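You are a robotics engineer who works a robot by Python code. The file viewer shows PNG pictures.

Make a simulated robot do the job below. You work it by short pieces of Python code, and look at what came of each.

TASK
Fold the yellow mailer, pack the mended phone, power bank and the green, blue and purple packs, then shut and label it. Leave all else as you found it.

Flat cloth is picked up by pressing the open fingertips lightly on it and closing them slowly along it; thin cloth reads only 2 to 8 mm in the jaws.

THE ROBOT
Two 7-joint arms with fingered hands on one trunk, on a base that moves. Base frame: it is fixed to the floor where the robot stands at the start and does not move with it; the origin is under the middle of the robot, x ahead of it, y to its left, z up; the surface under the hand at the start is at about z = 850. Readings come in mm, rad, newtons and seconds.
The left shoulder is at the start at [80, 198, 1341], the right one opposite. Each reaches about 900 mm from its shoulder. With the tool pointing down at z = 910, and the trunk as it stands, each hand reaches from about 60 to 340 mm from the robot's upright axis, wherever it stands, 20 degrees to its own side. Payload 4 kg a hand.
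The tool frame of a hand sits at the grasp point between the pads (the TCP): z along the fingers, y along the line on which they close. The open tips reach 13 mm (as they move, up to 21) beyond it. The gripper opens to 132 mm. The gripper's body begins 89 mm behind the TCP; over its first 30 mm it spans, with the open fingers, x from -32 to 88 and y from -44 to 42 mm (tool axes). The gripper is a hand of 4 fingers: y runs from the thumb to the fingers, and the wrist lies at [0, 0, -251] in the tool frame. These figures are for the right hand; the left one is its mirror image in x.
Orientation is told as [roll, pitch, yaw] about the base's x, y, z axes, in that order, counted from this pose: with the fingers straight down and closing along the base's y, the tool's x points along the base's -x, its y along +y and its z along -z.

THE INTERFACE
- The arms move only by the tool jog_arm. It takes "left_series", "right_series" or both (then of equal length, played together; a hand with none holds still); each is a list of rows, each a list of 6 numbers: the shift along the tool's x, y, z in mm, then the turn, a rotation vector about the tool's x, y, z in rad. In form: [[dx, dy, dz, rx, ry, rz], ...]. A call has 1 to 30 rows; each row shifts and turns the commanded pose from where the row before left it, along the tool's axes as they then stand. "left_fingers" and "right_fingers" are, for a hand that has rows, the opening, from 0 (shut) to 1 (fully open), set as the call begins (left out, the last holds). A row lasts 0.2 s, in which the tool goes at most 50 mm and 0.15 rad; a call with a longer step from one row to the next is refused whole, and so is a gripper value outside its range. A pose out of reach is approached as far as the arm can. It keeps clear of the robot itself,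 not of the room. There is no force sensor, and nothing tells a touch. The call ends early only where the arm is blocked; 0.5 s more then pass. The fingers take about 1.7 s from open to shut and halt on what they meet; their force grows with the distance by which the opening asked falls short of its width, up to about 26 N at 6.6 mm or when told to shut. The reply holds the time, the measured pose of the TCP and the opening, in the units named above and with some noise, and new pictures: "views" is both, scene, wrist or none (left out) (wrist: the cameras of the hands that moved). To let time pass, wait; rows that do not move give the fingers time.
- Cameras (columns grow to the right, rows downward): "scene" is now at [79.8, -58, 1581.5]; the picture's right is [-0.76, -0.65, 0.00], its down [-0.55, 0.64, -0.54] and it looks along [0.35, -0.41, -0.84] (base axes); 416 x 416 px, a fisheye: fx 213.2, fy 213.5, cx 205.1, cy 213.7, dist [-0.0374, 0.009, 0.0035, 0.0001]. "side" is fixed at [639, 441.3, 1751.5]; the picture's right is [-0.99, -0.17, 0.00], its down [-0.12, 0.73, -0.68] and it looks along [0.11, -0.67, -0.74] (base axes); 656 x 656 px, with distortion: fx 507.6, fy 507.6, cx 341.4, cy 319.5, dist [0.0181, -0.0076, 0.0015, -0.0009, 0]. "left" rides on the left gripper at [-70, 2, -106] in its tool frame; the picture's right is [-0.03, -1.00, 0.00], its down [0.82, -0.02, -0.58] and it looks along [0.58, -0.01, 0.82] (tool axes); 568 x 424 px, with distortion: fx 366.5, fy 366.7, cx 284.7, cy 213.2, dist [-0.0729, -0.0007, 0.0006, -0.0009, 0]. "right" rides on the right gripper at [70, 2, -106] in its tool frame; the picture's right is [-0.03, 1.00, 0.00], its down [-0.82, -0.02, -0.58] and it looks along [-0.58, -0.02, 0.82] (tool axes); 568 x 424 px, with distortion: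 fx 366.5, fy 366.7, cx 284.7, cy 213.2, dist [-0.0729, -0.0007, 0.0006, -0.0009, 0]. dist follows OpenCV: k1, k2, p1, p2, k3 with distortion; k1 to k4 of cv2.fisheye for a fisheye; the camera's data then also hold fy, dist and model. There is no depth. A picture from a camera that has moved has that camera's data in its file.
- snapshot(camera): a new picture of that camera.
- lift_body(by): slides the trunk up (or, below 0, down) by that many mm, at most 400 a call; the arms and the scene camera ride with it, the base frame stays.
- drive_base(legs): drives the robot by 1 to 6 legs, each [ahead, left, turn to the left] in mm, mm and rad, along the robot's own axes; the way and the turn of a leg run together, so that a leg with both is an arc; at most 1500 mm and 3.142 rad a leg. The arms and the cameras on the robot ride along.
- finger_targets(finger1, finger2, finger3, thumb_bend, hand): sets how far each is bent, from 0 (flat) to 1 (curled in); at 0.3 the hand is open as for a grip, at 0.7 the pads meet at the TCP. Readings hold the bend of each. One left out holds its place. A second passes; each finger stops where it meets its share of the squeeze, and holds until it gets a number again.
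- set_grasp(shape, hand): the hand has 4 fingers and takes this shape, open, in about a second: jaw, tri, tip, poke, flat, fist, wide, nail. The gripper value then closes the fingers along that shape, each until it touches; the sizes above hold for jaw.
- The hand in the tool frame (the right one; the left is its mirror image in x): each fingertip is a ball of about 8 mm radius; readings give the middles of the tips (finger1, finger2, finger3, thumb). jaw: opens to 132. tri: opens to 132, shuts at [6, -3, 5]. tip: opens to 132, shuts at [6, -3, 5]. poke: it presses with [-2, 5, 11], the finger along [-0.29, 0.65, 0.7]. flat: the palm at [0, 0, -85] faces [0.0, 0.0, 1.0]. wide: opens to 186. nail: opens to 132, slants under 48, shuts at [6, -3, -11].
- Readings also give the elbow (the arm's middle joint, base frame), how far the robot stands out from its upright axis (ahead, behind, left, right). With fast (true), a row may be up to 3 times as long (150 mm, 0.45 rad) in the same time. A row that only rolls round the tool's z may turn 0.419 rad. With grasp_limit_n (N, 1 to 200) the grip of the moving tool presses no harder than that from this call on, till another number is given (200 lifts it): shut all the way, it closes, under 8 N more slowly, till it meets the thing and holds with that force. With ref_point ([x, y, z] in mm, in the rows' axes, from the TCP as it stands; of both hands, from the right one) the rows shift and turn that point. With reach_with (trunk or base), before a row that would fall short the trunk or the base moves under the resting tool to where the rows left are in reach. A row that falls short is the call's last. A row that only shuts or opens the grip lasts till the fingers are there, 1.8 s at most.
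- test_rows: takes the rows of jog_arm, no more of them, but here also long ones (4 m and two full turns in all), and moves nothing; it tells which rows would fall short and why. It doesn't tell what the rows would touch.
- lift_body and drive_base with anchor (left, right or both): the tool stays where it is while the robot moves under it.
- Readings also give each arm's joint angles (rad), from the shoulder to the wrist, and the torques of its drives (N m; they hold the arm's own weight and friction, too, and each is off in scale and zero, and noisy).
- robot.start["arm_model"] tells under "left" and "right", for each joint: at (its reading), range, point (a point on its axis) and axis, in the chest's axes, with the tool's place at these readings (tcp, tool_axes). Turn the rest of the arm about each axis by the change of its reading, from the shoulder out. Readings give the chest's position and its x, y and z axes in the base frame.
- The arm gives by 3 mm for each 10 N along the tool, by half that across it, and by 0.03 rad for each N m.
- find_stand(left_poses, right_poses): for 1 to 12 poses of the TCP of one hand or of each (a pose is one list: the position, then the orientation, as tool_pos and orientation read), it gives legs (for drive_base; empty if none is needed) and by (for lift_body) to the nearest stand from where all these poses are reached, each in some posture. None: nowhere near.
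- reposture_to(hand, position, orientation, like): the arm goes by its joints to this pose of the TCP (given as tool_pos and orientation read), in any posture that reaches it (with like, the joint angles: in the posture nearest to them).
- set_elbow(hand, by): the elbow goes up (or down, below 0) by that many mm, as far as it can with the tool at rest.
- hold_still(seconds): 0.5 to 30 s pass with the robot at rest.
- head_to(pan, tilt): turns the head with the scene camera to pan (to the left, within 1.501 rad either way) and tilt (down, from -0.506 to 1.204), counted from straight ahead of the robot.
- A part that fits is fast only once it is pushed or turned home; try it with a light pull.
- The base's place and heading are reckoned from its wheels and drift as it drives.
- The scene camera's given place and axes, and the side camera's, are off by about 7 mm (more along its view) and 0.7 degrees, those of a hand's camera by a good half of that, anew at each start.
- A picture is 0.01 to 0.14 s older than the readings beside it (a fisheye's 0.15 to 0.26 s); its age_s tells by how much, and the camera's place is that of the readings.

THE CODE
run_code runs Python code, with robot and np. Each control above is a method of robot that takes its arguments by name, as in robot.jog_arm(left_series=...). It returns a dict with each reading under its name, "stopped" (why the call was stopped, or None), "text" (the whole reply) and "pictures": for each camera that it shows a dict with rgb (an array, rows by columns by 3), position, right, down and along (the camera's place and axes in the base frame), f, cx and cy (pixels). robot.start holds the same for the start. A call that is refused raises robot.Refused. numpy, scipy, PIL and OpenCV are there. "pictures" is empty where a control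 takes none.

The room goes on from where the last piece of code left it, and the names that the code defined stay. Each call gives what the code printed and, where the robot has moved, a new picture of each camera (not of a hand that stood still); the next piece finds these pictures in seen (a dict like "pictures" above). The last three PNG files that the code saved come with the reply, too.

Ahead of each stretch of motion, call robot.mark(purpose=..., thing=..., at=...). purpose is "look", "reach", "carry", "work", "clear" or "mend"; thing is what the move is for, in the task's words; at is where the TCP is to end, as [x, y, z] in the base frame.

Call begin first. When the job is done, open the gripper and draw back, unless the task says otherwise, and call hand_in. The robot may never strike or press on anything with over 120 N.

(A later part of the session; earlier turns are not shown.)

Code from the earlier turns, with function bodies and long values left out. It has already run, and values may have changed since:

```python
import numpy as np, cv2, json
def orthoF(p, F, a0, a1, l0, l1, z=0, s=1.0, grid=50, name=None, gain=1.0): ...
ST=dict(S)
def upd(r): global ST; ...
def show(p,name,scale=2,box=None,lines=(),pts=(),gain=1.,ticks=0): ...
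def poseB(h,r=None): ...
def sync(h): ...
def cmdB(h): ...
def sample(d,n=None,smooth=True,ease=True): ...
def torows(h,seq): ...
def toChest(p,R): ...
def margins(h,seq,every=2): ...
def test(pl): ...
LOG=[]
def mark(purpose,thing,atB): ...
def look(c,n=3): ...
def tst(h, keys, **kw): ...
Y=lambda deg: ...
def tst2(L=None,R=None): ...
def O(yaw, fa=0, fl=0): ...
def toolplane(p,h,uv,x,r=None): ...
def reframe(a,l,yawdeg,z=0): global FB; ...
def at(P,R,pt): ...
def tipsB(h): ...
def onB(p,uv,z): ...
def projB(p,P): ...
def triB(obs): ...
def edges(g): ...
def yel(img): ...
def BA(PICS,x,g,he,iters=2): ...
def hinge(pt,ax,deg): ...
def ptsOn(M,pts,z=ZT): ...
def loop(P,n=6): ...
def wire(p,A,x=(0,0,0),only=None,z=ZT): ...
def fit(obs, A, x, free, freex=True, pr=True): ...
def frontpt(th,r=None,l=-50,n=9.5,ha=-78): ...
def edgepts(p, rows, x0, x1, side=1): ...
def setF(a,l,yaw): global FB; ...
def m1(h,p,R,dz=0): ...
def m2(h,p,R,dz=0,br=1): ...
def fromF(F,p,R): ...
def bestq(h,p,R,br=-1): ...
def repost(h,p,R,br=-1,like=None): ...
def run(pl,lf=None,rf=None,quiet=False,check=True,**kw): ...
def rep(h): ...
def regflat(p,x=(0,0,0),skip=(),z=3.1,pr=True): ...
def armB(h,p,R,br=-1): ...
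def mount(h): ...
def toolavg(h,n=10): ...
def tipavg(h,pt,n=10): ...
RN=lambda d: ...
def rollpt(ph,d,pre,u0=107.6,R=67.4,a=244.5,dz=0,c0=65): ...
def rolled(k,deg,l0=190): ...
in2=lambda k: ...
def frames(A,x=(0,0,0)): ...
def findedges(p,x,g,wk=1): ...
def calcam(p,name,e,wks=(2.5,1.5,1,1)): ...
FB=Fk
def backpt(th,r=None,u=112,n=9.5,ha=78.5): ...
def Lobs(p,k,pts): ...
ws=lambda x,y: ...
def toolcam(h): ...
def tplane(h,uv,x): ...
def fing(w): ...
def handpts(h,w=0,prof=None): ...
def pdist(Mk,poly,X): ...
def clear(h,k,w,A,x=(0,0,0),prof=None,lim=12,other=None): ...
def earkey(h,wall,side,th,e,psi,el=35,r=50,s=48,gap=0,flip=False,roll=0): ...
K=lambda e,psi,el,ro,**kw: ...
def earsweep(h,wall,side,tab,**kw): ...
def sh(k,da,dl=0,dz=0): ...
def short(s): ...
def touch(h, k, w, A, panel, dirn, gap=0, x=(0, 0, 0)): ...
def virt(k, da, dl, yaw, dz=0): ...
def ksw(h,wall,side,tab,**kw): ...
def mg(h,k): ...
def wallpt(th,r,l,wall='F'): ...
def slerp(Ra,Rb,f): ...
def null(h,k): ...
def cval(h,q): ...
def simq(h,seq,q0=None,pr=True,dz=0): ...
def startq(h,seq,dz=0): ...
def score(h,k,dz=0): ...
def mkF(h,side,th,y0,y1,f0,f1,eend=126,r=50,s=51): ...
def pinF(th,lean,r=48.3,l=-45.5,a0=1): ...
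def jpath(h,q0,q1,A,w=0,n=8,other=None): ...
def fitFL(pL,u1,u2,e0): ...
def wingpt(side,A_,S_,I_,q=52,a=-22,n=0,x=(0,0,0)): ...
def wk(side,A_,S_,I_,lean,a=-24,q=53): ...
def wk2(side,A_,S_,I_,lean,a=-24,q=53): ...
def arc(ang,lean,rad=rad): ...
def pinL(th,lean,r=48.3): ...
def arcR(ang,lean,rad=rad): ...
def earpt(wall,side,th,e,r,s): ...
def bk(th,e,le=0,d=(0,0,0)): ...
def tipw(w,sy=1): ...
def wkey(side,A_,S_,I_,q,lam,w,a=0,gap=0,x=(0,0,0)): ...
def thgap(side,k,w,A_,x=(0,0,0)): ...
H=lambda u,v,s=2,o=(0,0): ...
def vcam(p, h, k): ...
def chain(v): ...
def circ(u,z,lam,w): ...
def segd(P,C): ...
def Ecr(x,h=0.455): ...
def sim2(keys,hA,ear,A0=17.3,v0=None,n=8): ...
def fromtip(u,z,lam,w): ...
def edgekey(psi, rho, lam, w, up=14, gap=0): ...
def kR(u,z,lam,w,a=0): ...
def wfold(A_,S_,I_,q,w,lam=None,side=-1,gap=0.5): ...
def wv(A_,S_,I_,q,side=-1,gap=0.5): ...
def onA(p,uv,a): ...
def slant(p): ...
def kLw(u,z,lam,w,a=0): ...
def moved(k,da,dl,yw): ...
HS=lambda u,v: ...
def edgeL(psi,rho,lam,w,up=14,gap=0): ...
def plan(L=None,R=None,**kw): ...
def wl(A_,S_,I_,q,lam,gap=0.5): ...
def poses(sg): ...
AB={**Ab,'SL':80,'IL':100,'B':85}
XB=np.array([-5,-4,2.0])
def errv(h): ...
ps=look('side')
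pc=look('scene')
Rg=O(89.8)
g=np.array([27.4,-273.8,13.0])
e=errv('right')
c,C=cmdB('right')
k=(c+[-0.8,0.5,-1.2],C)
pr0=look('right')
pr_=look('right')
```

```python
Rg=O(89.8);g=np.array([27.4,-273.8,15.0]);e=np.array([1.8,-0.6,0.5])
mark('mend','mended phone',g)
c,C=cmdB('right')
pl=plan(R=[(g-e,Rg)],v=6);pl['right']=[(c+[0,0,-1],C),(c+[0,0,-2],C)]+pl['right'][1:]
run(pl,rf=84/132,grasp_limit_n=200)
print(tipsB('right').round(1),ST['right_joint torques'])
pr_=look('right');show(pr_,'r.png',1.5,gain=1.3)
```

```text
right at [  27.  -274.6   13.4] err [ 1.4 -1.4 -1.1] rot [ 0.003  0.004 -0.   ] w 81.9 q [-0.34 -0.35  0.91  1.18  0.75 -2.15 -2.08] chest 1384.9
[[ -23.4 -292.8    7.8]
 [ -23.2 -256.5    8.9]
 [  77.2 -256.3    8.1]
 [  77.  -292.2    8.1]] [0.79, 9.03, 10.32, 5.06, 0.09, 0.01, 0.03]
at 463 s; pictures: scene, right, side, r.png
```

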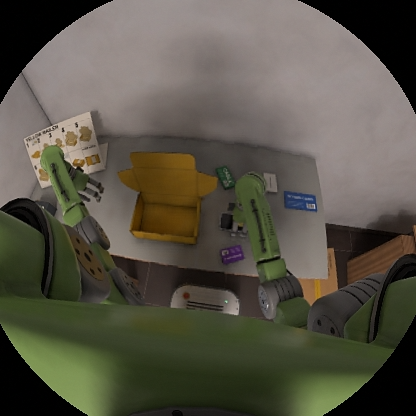

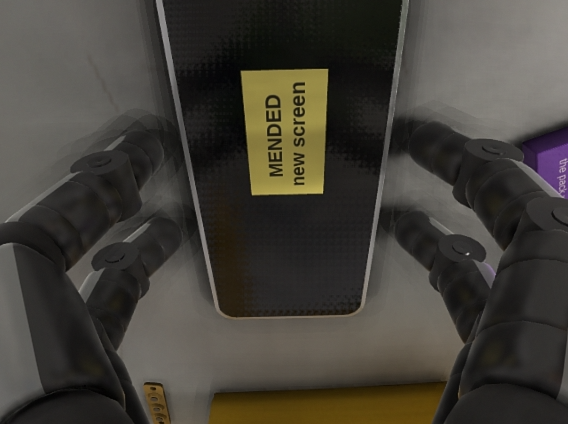

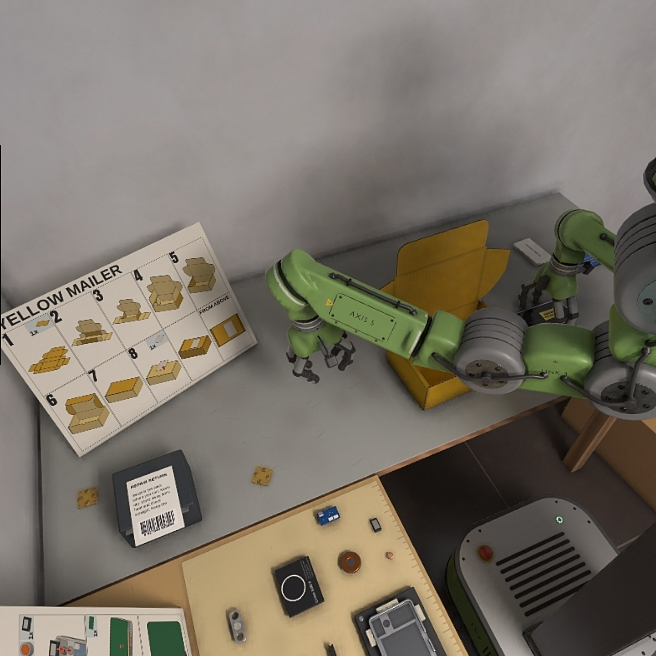

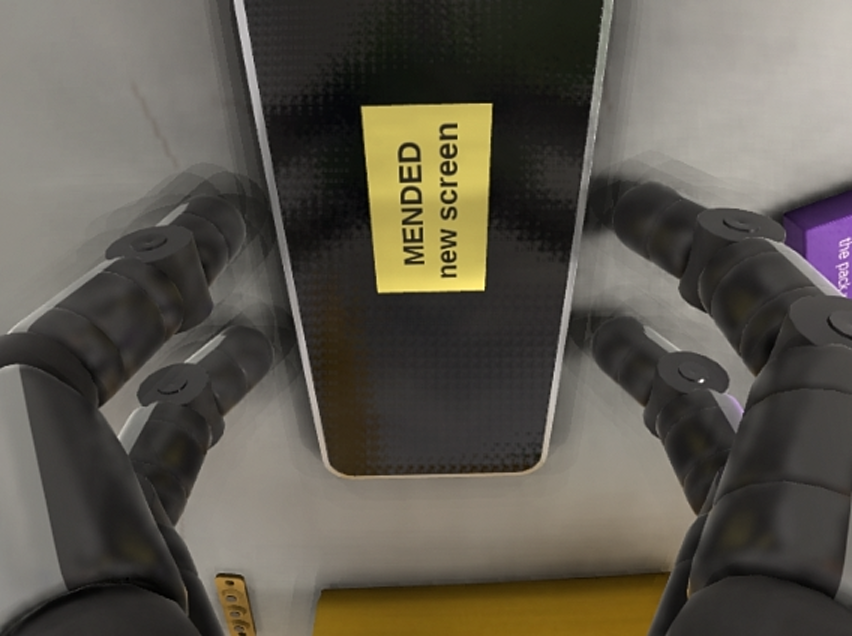

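```python
def grip(h,val,**kw):
    r=upd(robot.jog_arm(**{h+'_series':[[0,0,0,0,0,0]],h+'_fingers':float(val)},**kw));LOG.append({k:v for k,v in r.items() if k!='pictures'})
    print(h,'w',ST[h+'_gripper_width'],ST[h+'_fingertips'],'t',ST['time']);return r
grip('right',0)
rep('right')
pr0=look('right');show(pr0,'r.png',1.5,gain=1.3)
```

```text
right w 28.2 [[18.2, 0.2, -5.5], [-17.9, 9.4, -0.8], [-18.1, -1.8, -5.7], [18.4, -11.6, -3.3]] t 464.8
right at [  28.1 -273.1   15.8] err [2.5 0.1 1.3] rot [-0.004 -0.002  0.002] w 28.2 q [-0.34 -0.35  0.91  1.18  0.74 -2.14 -2.08] chest 1385.3
at 465 s; pictures: scene, right, side, r.png
```

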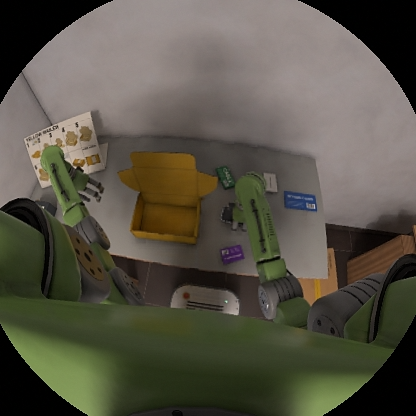

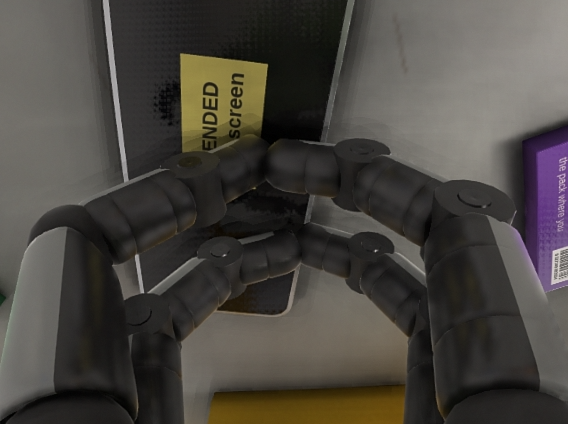

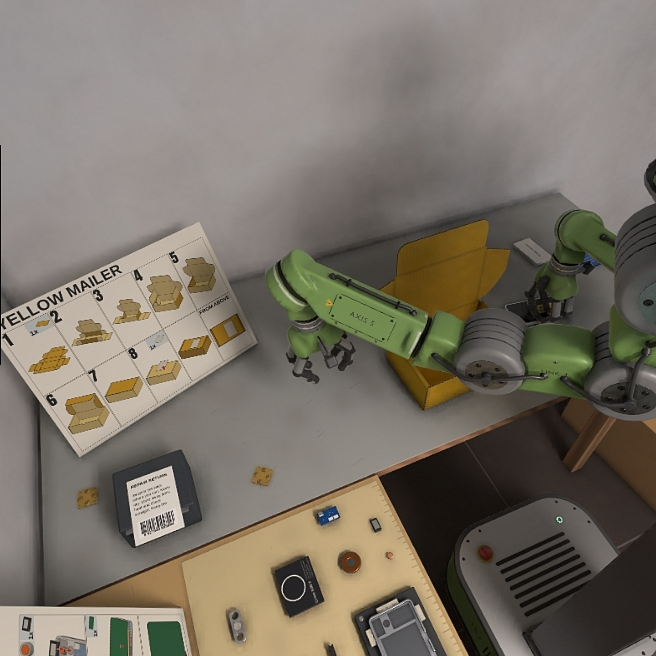

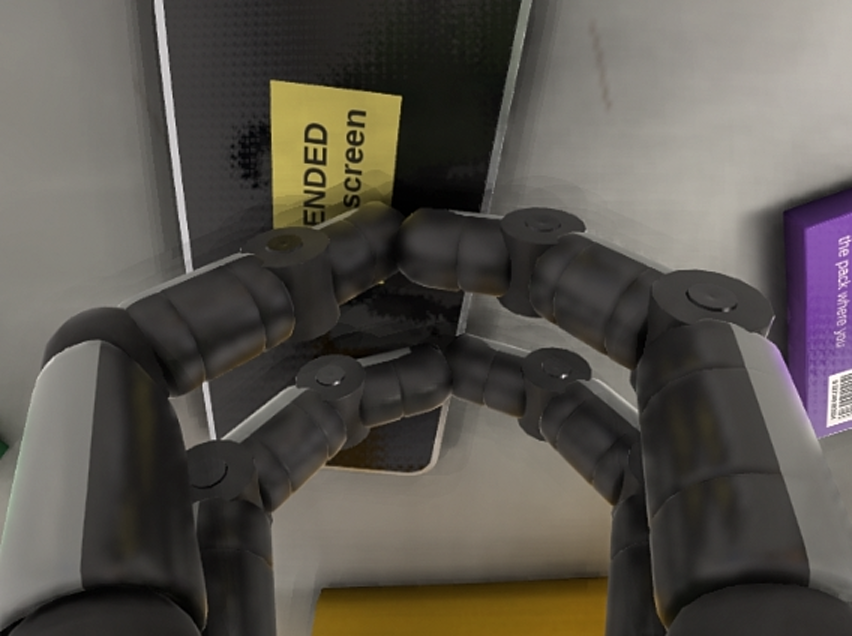

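```python
c,C=cmdB('right')
mark('mend','mended phone',c+[20,0,30])
run(plan(R=[(c+[0,0,16],C)],v=10,ease=False),quiet=True)
pl=plan(R=[(c+[22,0,27],O(86))],v=6)
run(pl,rf=86/132)
pr_=look('right');show(pr_,'r.png',2,gain=1.3,ticks=50)
ps=look('side');pc=look('scene')
orthoF(pc,FB,-250,450,-750,250,z=10,s=1.1,name='o.png',gain=1.3)
```

```text
right at [  49.3 -274.3   40.1] err [ 1.7 -1.1 -1.4] rot [-0.002  0.    -0.004] w 85.4 q [-0.32 -0.3   0.97  1.11  0.79 -2.22 -1.98] chest 1384.3
at 467 s; pictures: scene, right, side, r.png, o.png
```

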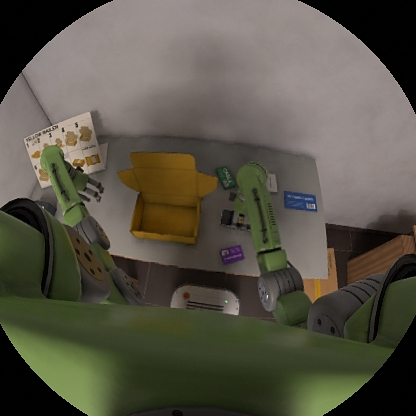

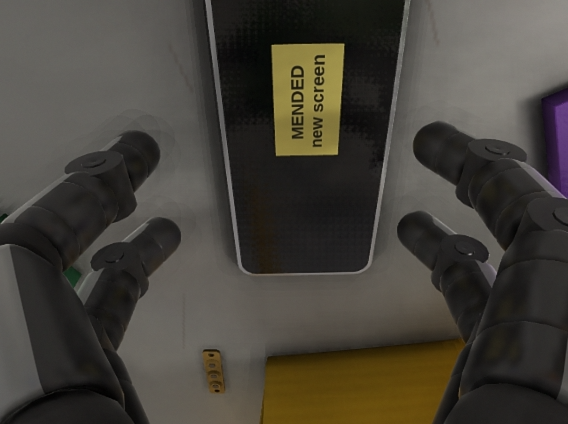

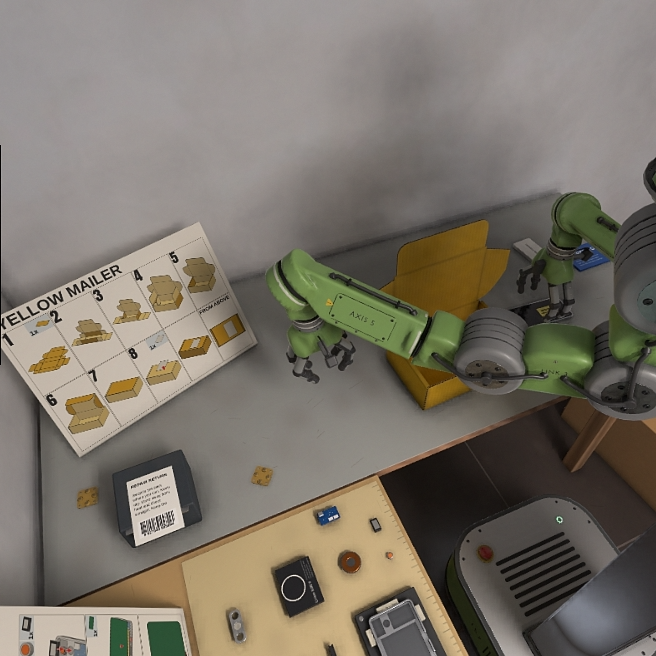

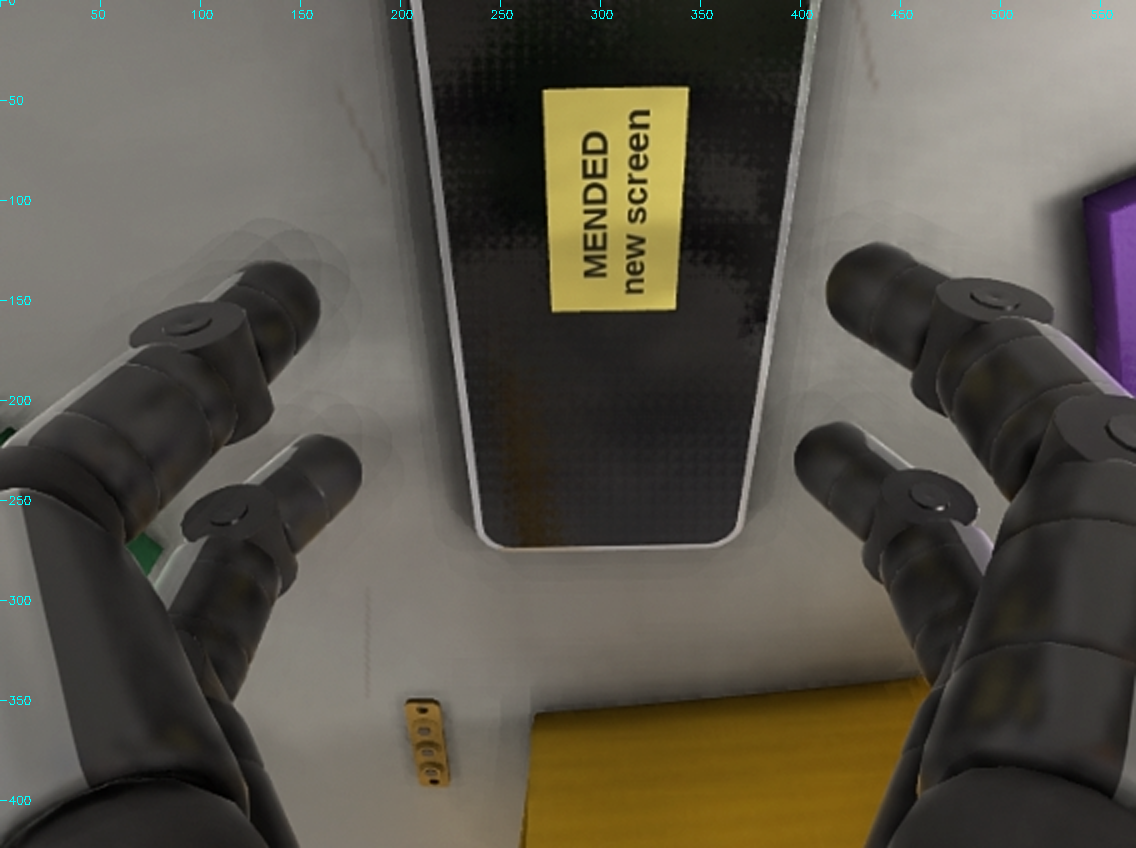

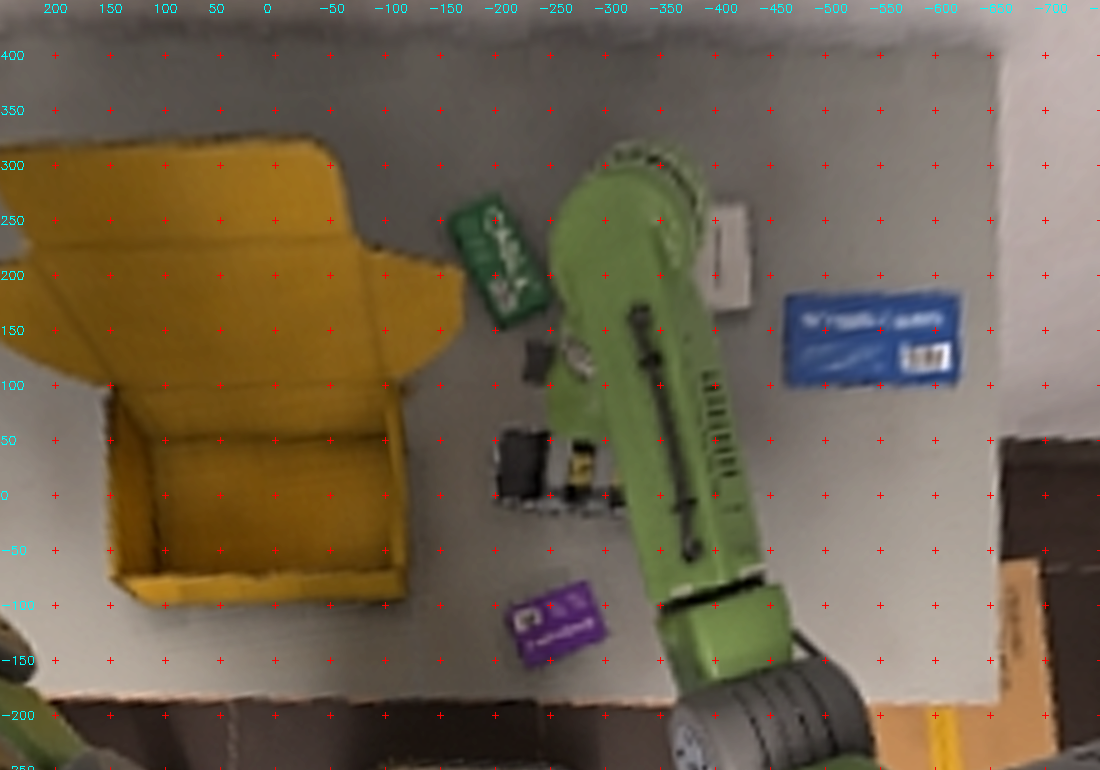

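```python
def rect_from(p,left,right,end,z,length):
    Lq=np.array([onB(p,H(*u),z)[0][:2] for u in left]);Rq=np.array([onB(p,H(*u),z)[0][:2] for u in right]);E=np.mean([onB(p,H(*u),z)[0][:2] for u in end],0)
    d=(Lq[1]-Lq[0])/np.linalg.norm(Lq[1]-Lq[0])+(Rq[1]-Rq[0])/np.linalg.norm(Rq[1]-Rq[0]);d/=np.linalg.norm(d);n=np.array([-d[1],d[0]])
    wl_,wr_=(Lq@n).mean(),(Rq@n).mean();c=n*(wl_+wr_)/2+d*(E@d-length/2)
    yaw=np.degrees(np.arctan2(d[1],d[0]));print('centre',c.round(1),'yaw %.1f width %.1f'%(yaw,abs(wl_-wr_)));return c,yaw
c2,yw=rect_from(pr_,[(409,3),(475,520)],[(821,3),(746,520)],[(510,549),(710,548)],8,147)
Rg=O(yw);g=np.r_[c2,13.2];e=np.array([1.6,-1.1,-0.9])
mark('mend','mended phone',g)
run(plan(R=[(g-e+[0,0,14],Rg),(g-e,Rg)],v=8),rf=82/132)
print(tipsB('right').round(1),ST['right_joint torques'])
grip('right',0,grasp_limit_n=6)
rep('right')
pr0=look('right');show(pr0,'r.png',1.5,gain=1.3)
```

```text
centre [  37.  -277.3] yaw 85.7 width 70.6
right at [  35.8 -277.2   14.3] err [ 0.4 -1.   0.2] rot [-0.002  0.     0.001] w 80.7 q [-0.32 -0.32  0.91  1.14  0.74 -2.13 -2.04] chest 1384.3
[[ -14.1 -292.9    9.3]
 [ -12.4 -255.5    9.5]
 [  85.9 -262.8   10.1]
 [  83.1 -299.1    9.7]] [0.74, 8.82, 10.21, 5.0, 0.14, -0.06, 0.09]
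right w 72.6 [[18.0, 41.2, 5.7], [-18.2, 39.9, 4.9], [-17.7, -43.9, 5.5], [17.8, -48.3, 4.9]] t 469.7
right at [  35.2 -277.2   14.5] err [-0.2 -1.1  0.4] rot [0.001 0.003 0.003] w 72.6 q [-0.32 -0.33  0.91  1.14  0.74 -2.13 -2.04] chest 1384.3
at 470 s; pictures: scene, right, side, r.png
```

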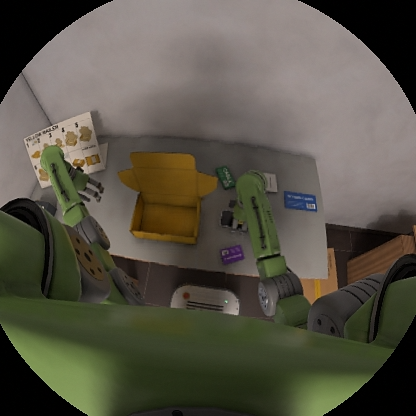

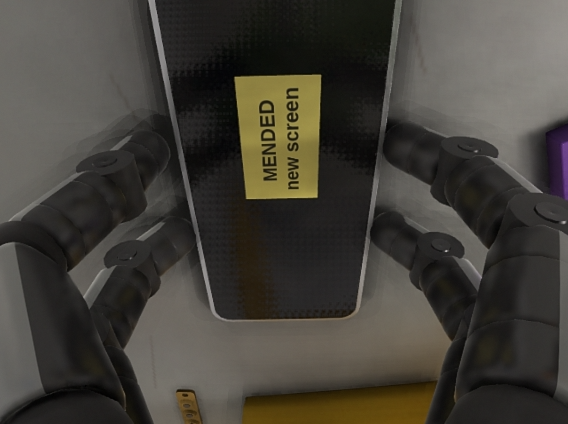

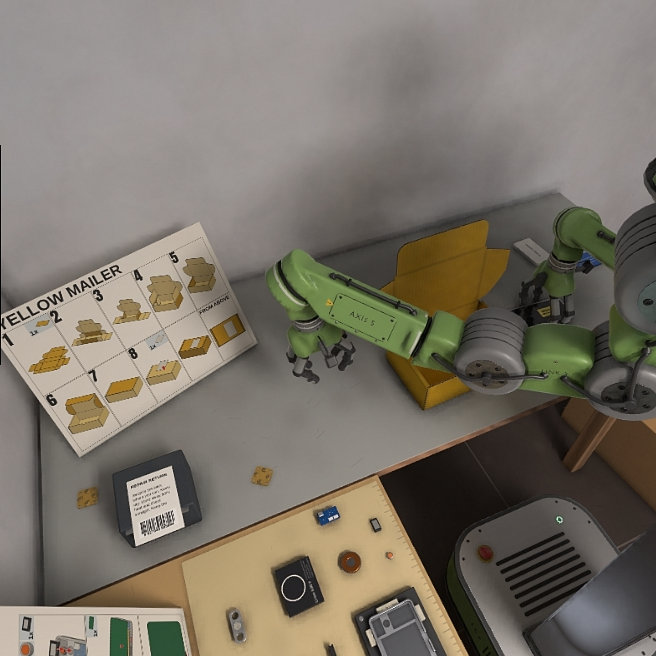

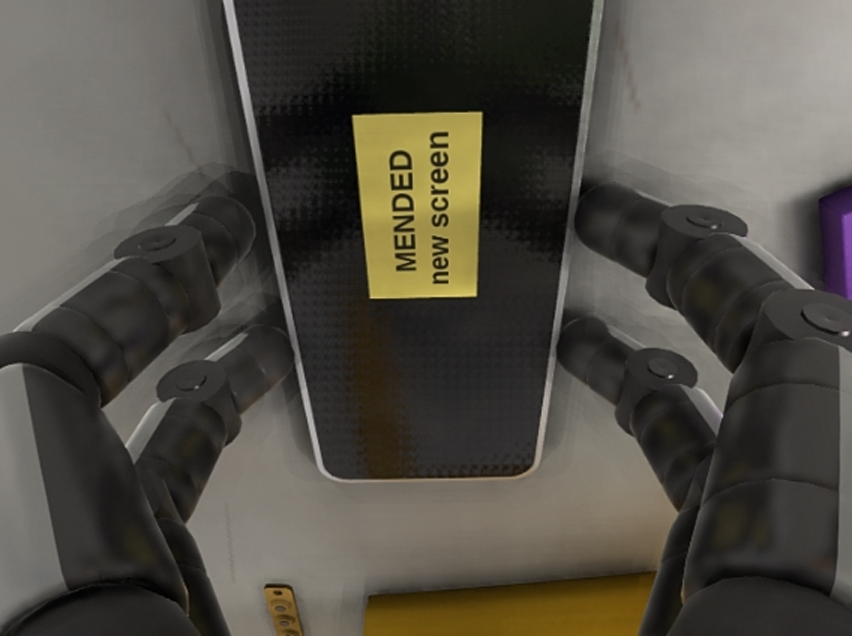

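```python
r=upd(robot.hold_still(seconds=1.0));print(ST['right_gripper_width'],ST['right_fingertips'],ST['right_bend'],ST['right_joint torques']);rep('right')
pr0=look('right',5);show(pr0,'r.png',4,box=(130,90,440,280),gain=1.8)
```

```text
67.6 [[18.6, 38.5, 5.3], [-18.4, 37.9, 4.5], [-18.2, -42.9, 4.6], [17.6, -44.0, 4.3]] [0.52, 0.52, 0.49, 0.48] [0.37, 8.96, 10.33, 4.91, 0.16, -0.03, 0.01]
right at [  35.7 -277.2   14.4] err [ 0.3 -1.1  0.3] rot [0.    0.    0.003] w 67.6 q [-0.32 -0.33  0.91  1.14  0.74 -2.13 -2.04] chest 1384.3
at 471 s; pictures: scene, right, side, r.png
```

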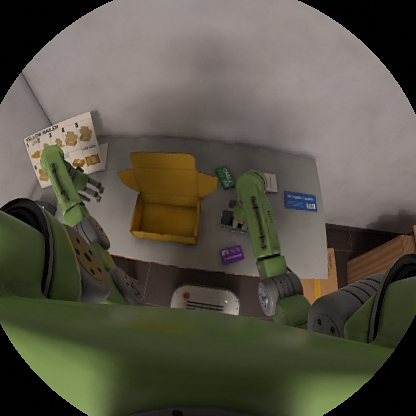

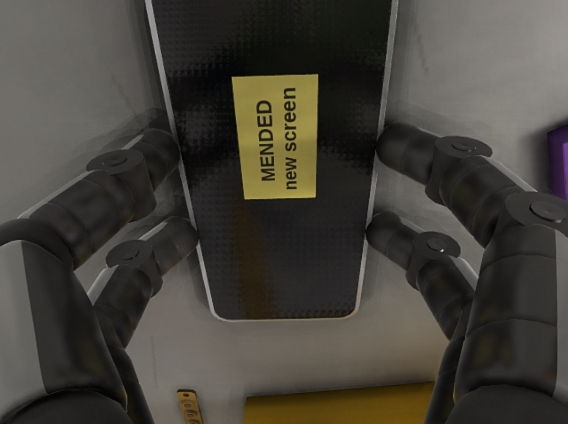

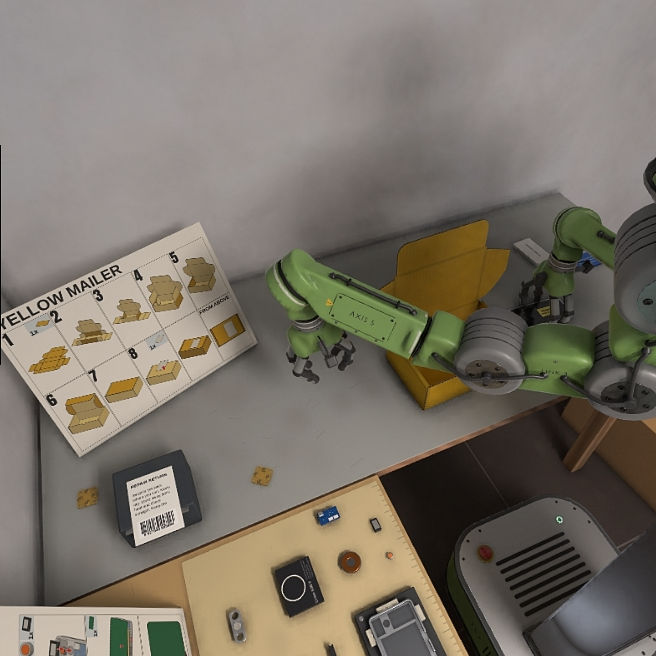

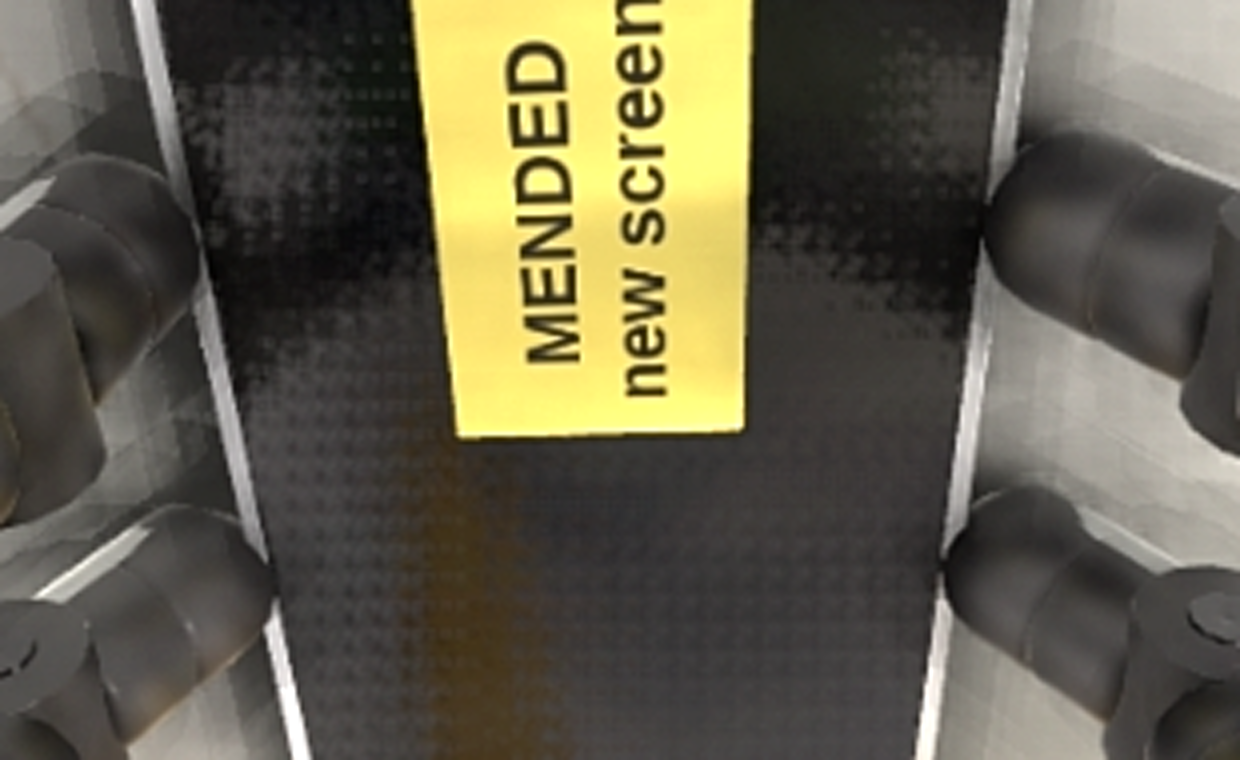

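```python
c,C=cmdB('right')
mark('carry','mended phone',[-5,-4,16])
run(plan(R=[(c+[0,0,20],C)],v=6))
print(ST['right_gripper_width'],ST['right_fingertips'])
pr_=look('right');show(pr_,'r.png',4,box=(130,90,440,340),gain=1.8)
```

```text
right at [  35.8 -276.    33.9] err [ 0.4  0.2 -0.2] rot [-0.002  0.     0.004] w 67.6 q [-0.32 -0.35  0.97  1.15  0.78 -2.2  -1.99] chest 1384.2
67.6 [[18.6, 38.5, 5.3], [-18.4, 37.9, 4.5], [-18.2, -42.9, 4.6], [17.6, -44.0, 4.3]]
at 472 s; pictures: scene, right, side, r.png
```

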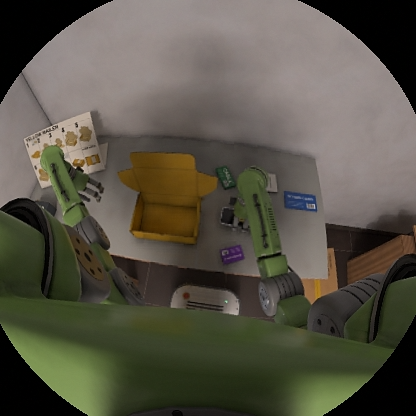

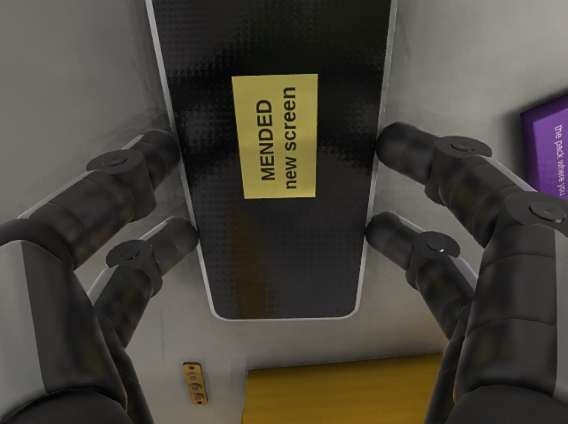

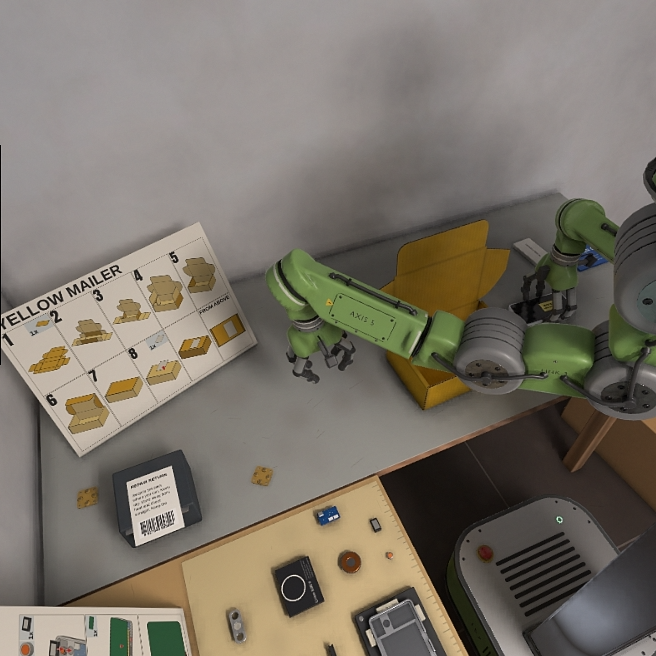

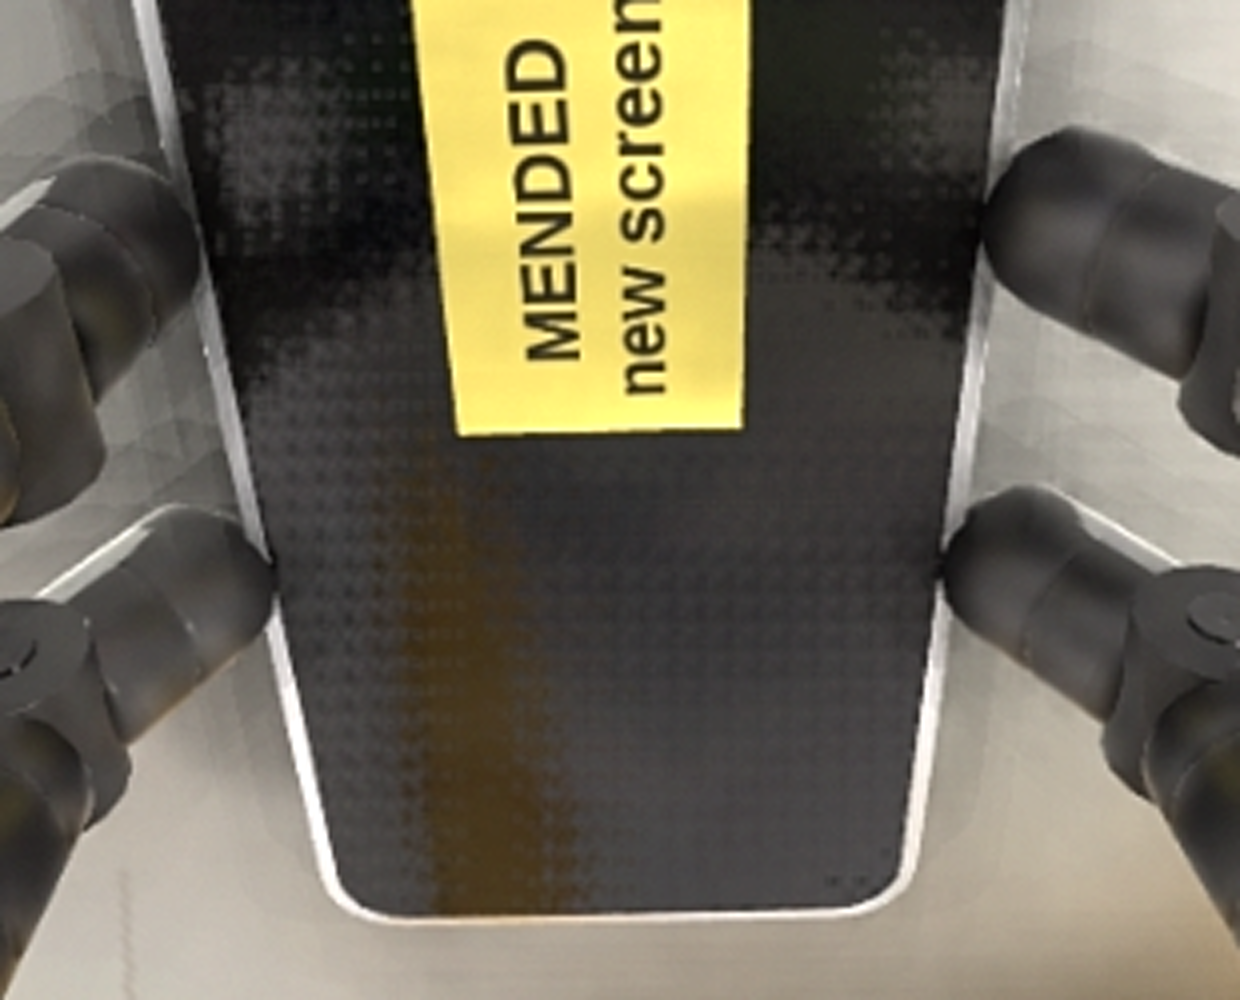

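```python
Rb=O(92)
path=[(np.array([18,-268,84.]),O(88)),(np.array([-8,-222,112.]),O(91)),(np.array([-7,-50,113.]),Rb),(np.array([-6,-4,104.]),Rb)]
pl=plan(R=path,v=26);print(len(pl['right']))
for k in pl['right']:
    s=clear('right',k,70,AB,XB,lim=14)
    if s: print(k[0].round(0),s)
simq('right',path)
run(pl)
print(ST['right_gripper_width'],ST['right_fingertips'])
pr_=look('right');show(pr_,'r.png',2,gain=1.4,lines=wire(pr_,AB,XB,only=['base','SL','F','B'],z=3))
```

```text
15
right margin 0.48 0.34 0.52 0.62 
   body 168 177 198 193 
   end [-0.91  0.16  0.95  0.69  0.8  -2.24 -1.5 ]
right at [ -4.4  -5.1 104.5] err [ 1.6 -1.1  0.5] rot [-0.001  0.004  0.   ] w 67.5 q [-0.9   0.15  0.97  0.68  0.81 -2.25 -1.49] chest 1381.4
67.5 [[18.6, 38.5, 5.3], [-18.4, 37.9, 4.5], [-18.2, -42.9, 4.6], [17.6, -44.0, 4.3]]
at 476 s; pictures: scene, right, side, r.png
```

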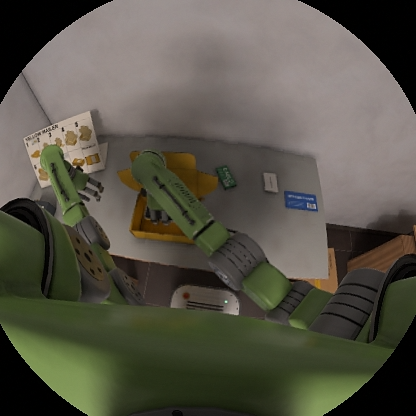

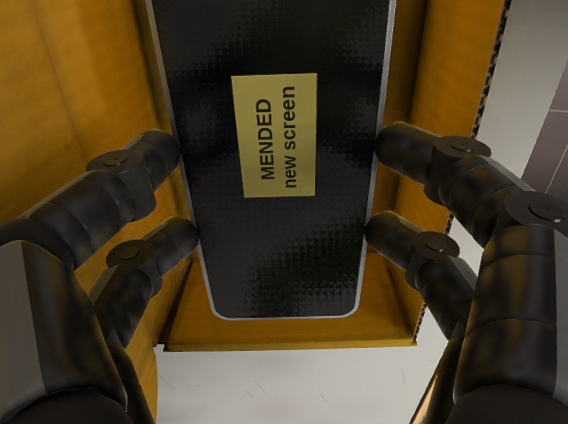

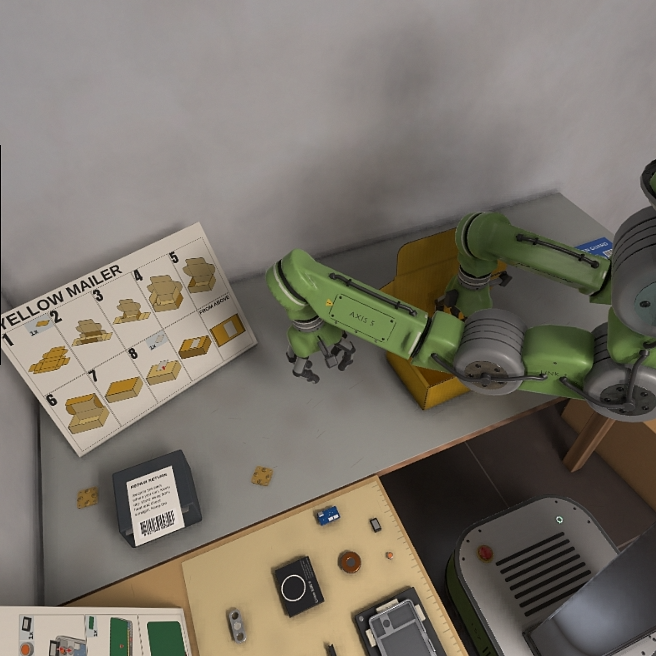

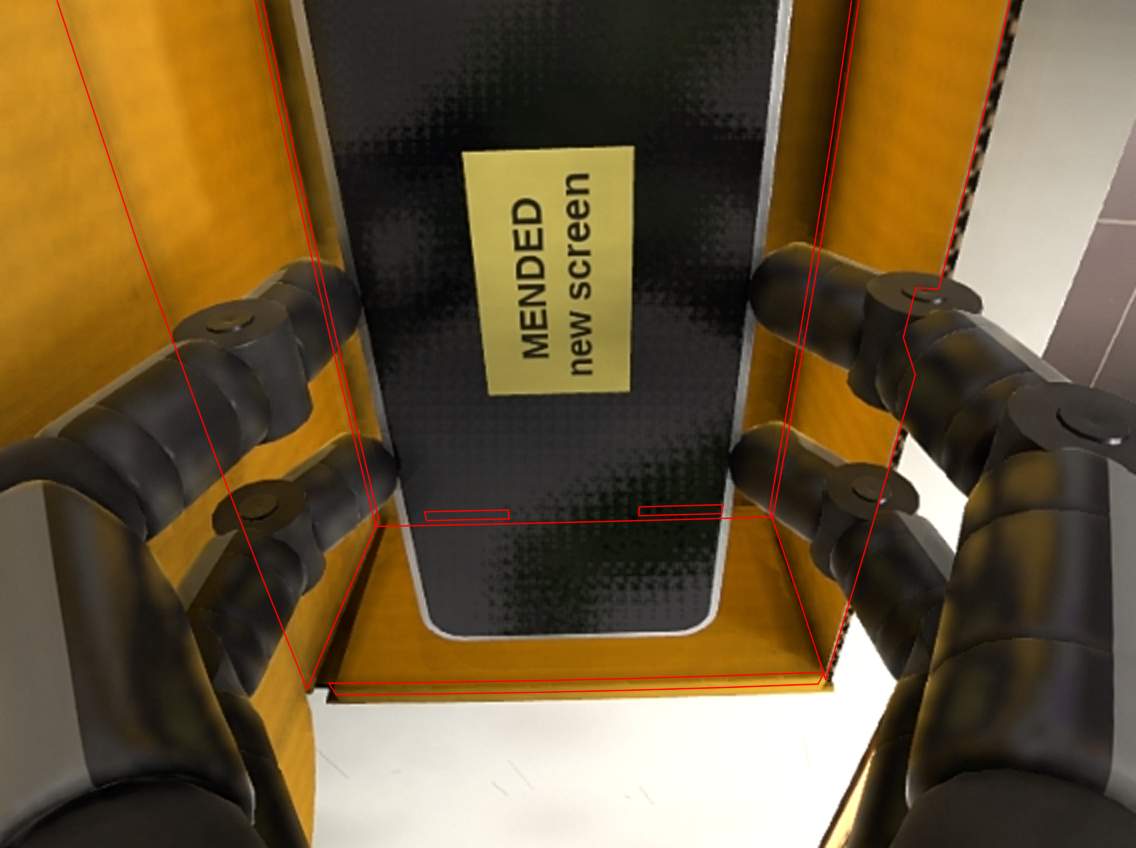

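```python
e=np.array([1.6,-1.1,0.3]);g=np.array([-5.5,-3,17.2])
mark('carry','mended phone',g)
run(plan(R=[(g-e+[0,0,10],Rb,20),(g-e,Rb,5)],v=20))
print(ST['right_joint torques'],ST['right_fingertips'])
pr0=look('right')
mark('clear','mended phone',g+[0,0,95])
grip('right',79/132)
c,C=cmdB('right')
run(plan(R=[(c+[0,0,60],C)],v=22))
pr_=look('right');show(pr0,'r0.png',1.5,gain=1.4);show(pr_,'r.png',1.5,gain=1.4)
```

```text
right at [-4.6  0.5 27.3] err [ 2.5  2.4 10.4] rot [0.004 0.001 0.   ] w 35.3 q [-0.9   0.22  0.74  0.64  0.64 -1.94 -1.67] chest 1387.0
[0.61, 8.91, 4.54, -0.01, -0.09, 0.21, 0.04] [[18.3, 21.5, 4.8], [-17.5, 19.3, 5.0], [-17.4, -23.4, 4.9], [18.2, -30.5, 5.9]]
right w 85.1 [[17.9, 50.1, 4.0], [-18.1, 49.1, 4.9], [-17.7, -47.5, 5.2], [18.1, -47.0, 5.4]] t 479.1
right at [-5.7 -2.3 77.3] err [ 1.4 -0.4  0.4] rot [0.002 0.004 0.   ] w 80.3 q [-0.9   0.16  0.91  0.65  0.74 -2.13 -1.57] chest 1386.9
at 480 s; pictures: scene, right, side, r0.png, r.png
```

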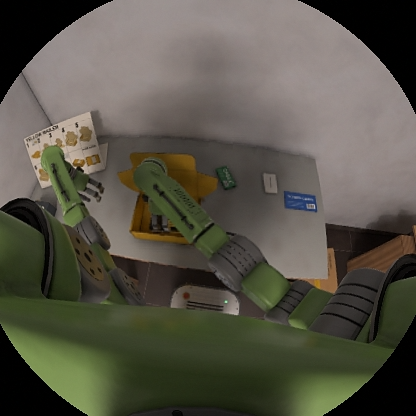

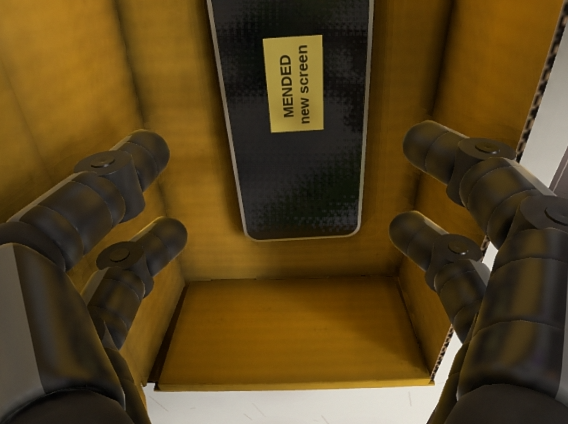

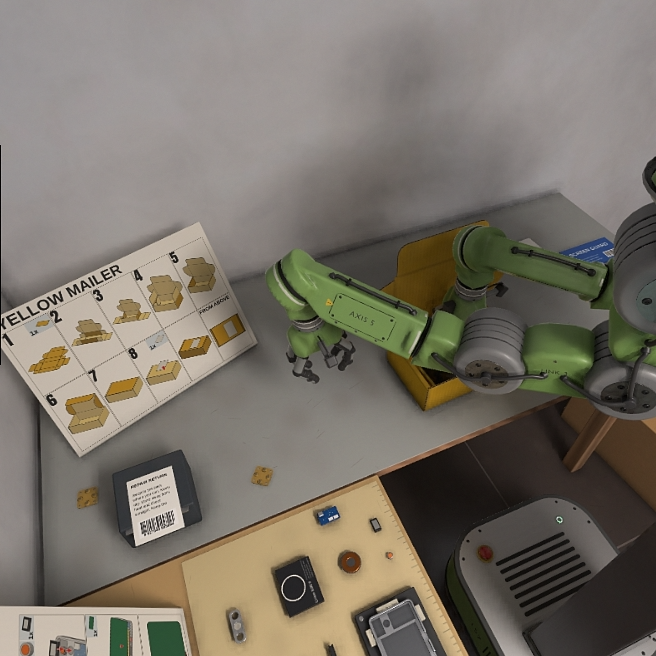

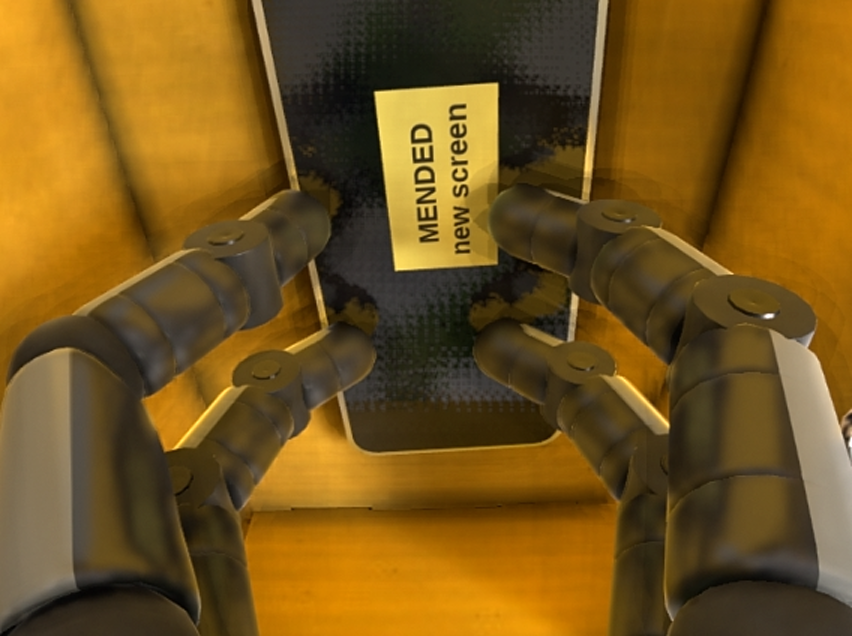

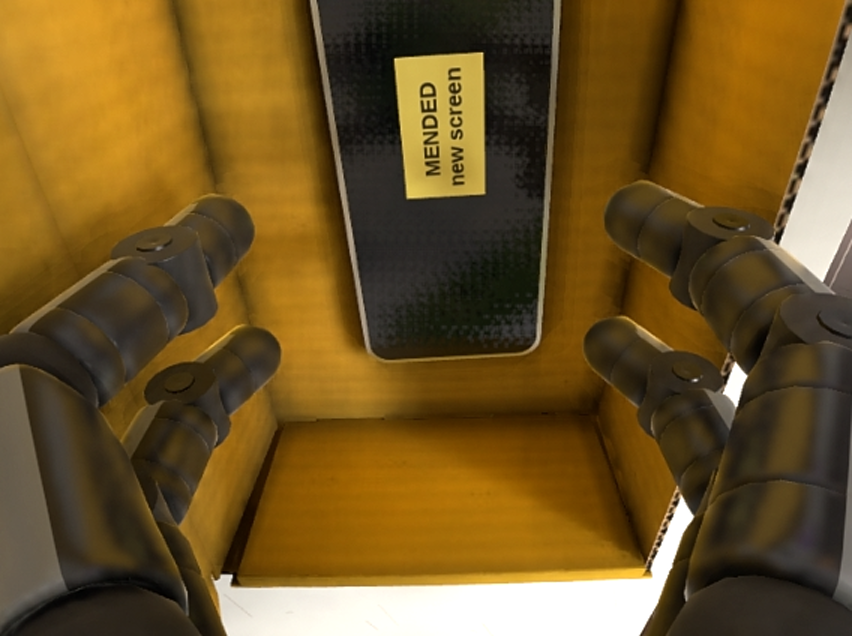

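```python
for z in (11,15):
    rect_from(pr0,[(252*4/3,3*4/3),(345*4/3,420*4/3)],[(608*4/3,3*4/3),(578*4/3,330*4/3)],[(380*4/3,452*4/3),(530*4/3,446*4/3)],z,147)
    rect_from(pr_,[(310*4/3,3*4/3),(364*4/3,340*4/3)],[(561*4/3,3*4/3),(542*4/3,335*4/3)],[(385*4/3,360*4/3),(520*4/3,356*4/3)],z,147)
for r in LOG[-6:]: print(r['time'],r['right_tool_pos'],r['right_gripper_width'],r['right_bend'],r['right_joint torques'],r['chest position'])
print(LOG[-3]['text'])
show(pr0,'r0.png',4,box=(150,90,420,340),gain=1.8)
```

```text
centre [-10.   -5.8] yaw 94.7 width 70.3
centre [-12.2  -5.2] yaw 94.3 width 70.6
centre [ -9.6 -10.3] yaw 94.7 width 68.0
centre [-11.9  -8.5] yaw 94.3 width 69.0
469.7 [297.0, -470.1, 864.5] 72.6 [0.5, 0.5, 0.48, 0.47] [0.42, 9.31, 10.77, 4.94, 0.08, 0.02, 0.09] [143.6, -55.8, 1384.3]
472.5 [298.4, -469.9, 883.9] 67.6 [0.52, 0.52, 0.49, 0.48] [-0.11, 9.75, 11.14, 5.64, 0.08, -0.02, 0.14] [143.8, -56.3, 1384.2]
475.9 [506.6, -292.1, 954.5] 67.5 [0.52, 0.52, 0.49, 0.48] [1.03, 16.14, 13.32, 5.89, 0.28, -0.14, -0.01] [144.6, -55.4, 1381.4]
477.9 [511.2, -288.9, 877.3] 35.3 [0.62, 0.63, 0.61, 0.57] [0.61, 8.91, 4.54, -0.01, -0.09, 0.21, 0.04] [142.3, -53.7, 1387.0]
479.1 [507.6, -289.3, 868.0] 85.1 [0.44, 0.45, 0.46, 0.44] [0.62, 15.1, 11.81, 4.8, 0.14, 0.0, 0.01] [145.3, -55.4, 1386.9]
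480.4 [508.3, -289.4, 927.3] 80.3 [0.46, 0.46, 0.46, 0.46] [-0.21, 15.72, 12.25, 5.11, 0.23, -0.15, 0.14] [145.7, -55.7, 1386.9]
time: 477.9
left_tool_pos: [767.4, -152.5, 976.8]
left_orientation: [0.176, 0.055, 2.134]
left_gripper_width: 40.5
left_shape: jaw
left_bend: [0.58, 0.58, 0.58, 0.58]
left_fingertips: [[-18.0, 28.6, 4.2], [18.0, 28.3, 4.3], [18.3, -28.1, 4.8], [-19.3, -27.8, 5.7]]
left_joint angles: [0.827, -0.106, 1.248, 0.677, 1.117, -2.449, -1.379]
left_joint torques: [-1.61, 7.72, 14.7, 6.57, 0.39, 0.03, -0.03]
left_elbow: [498.6, -53.9, 1184.9]
right_tool_pos: [511.2, -288.9, 877.3]
right_orientation: [0.001, -0.004, 0.595]
right_gripper_width: 35.3
right_shape: jaw
right_bend: [0.62, 0.63, 0.61, 0.57]
right_fingertips: [[18.3, 21.5, 4.8], [-17.5, 19.3, 5.0], [-17.4, -23.4, 4.9], [18.2, -30.5, 5.9]]
right_joint angles: [-0.902, 0.222, 0.737, 0.639, 0.639, -1.943, -1.669]
right_joint torques: [0.61, 8.91, 4.54, -0.01, -0.09, 0.21, 0.04]
right_elbow: [204.4, -250.6, 1157.1]
right joints allow a turn about the tool's z of: [4.712, -1.396]
trunk travel left (down, up): [-800.0, 40.0]
robot x, y, heading: [140.7, -54.8, -1.043]
stands out: [459.0, 275.0, 588.0, 291.0]
chest position: [142.3, -53.7, 1387.0]
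chest axes: [[0.5083, -0.8612, -0.0002], [0.8612, 0.5083, -0.0011], [0.0011, 0.0004, 1.0]]
head pan, tilt: [0.148, 1.148]
at 480 s; pictures: r0.png
```

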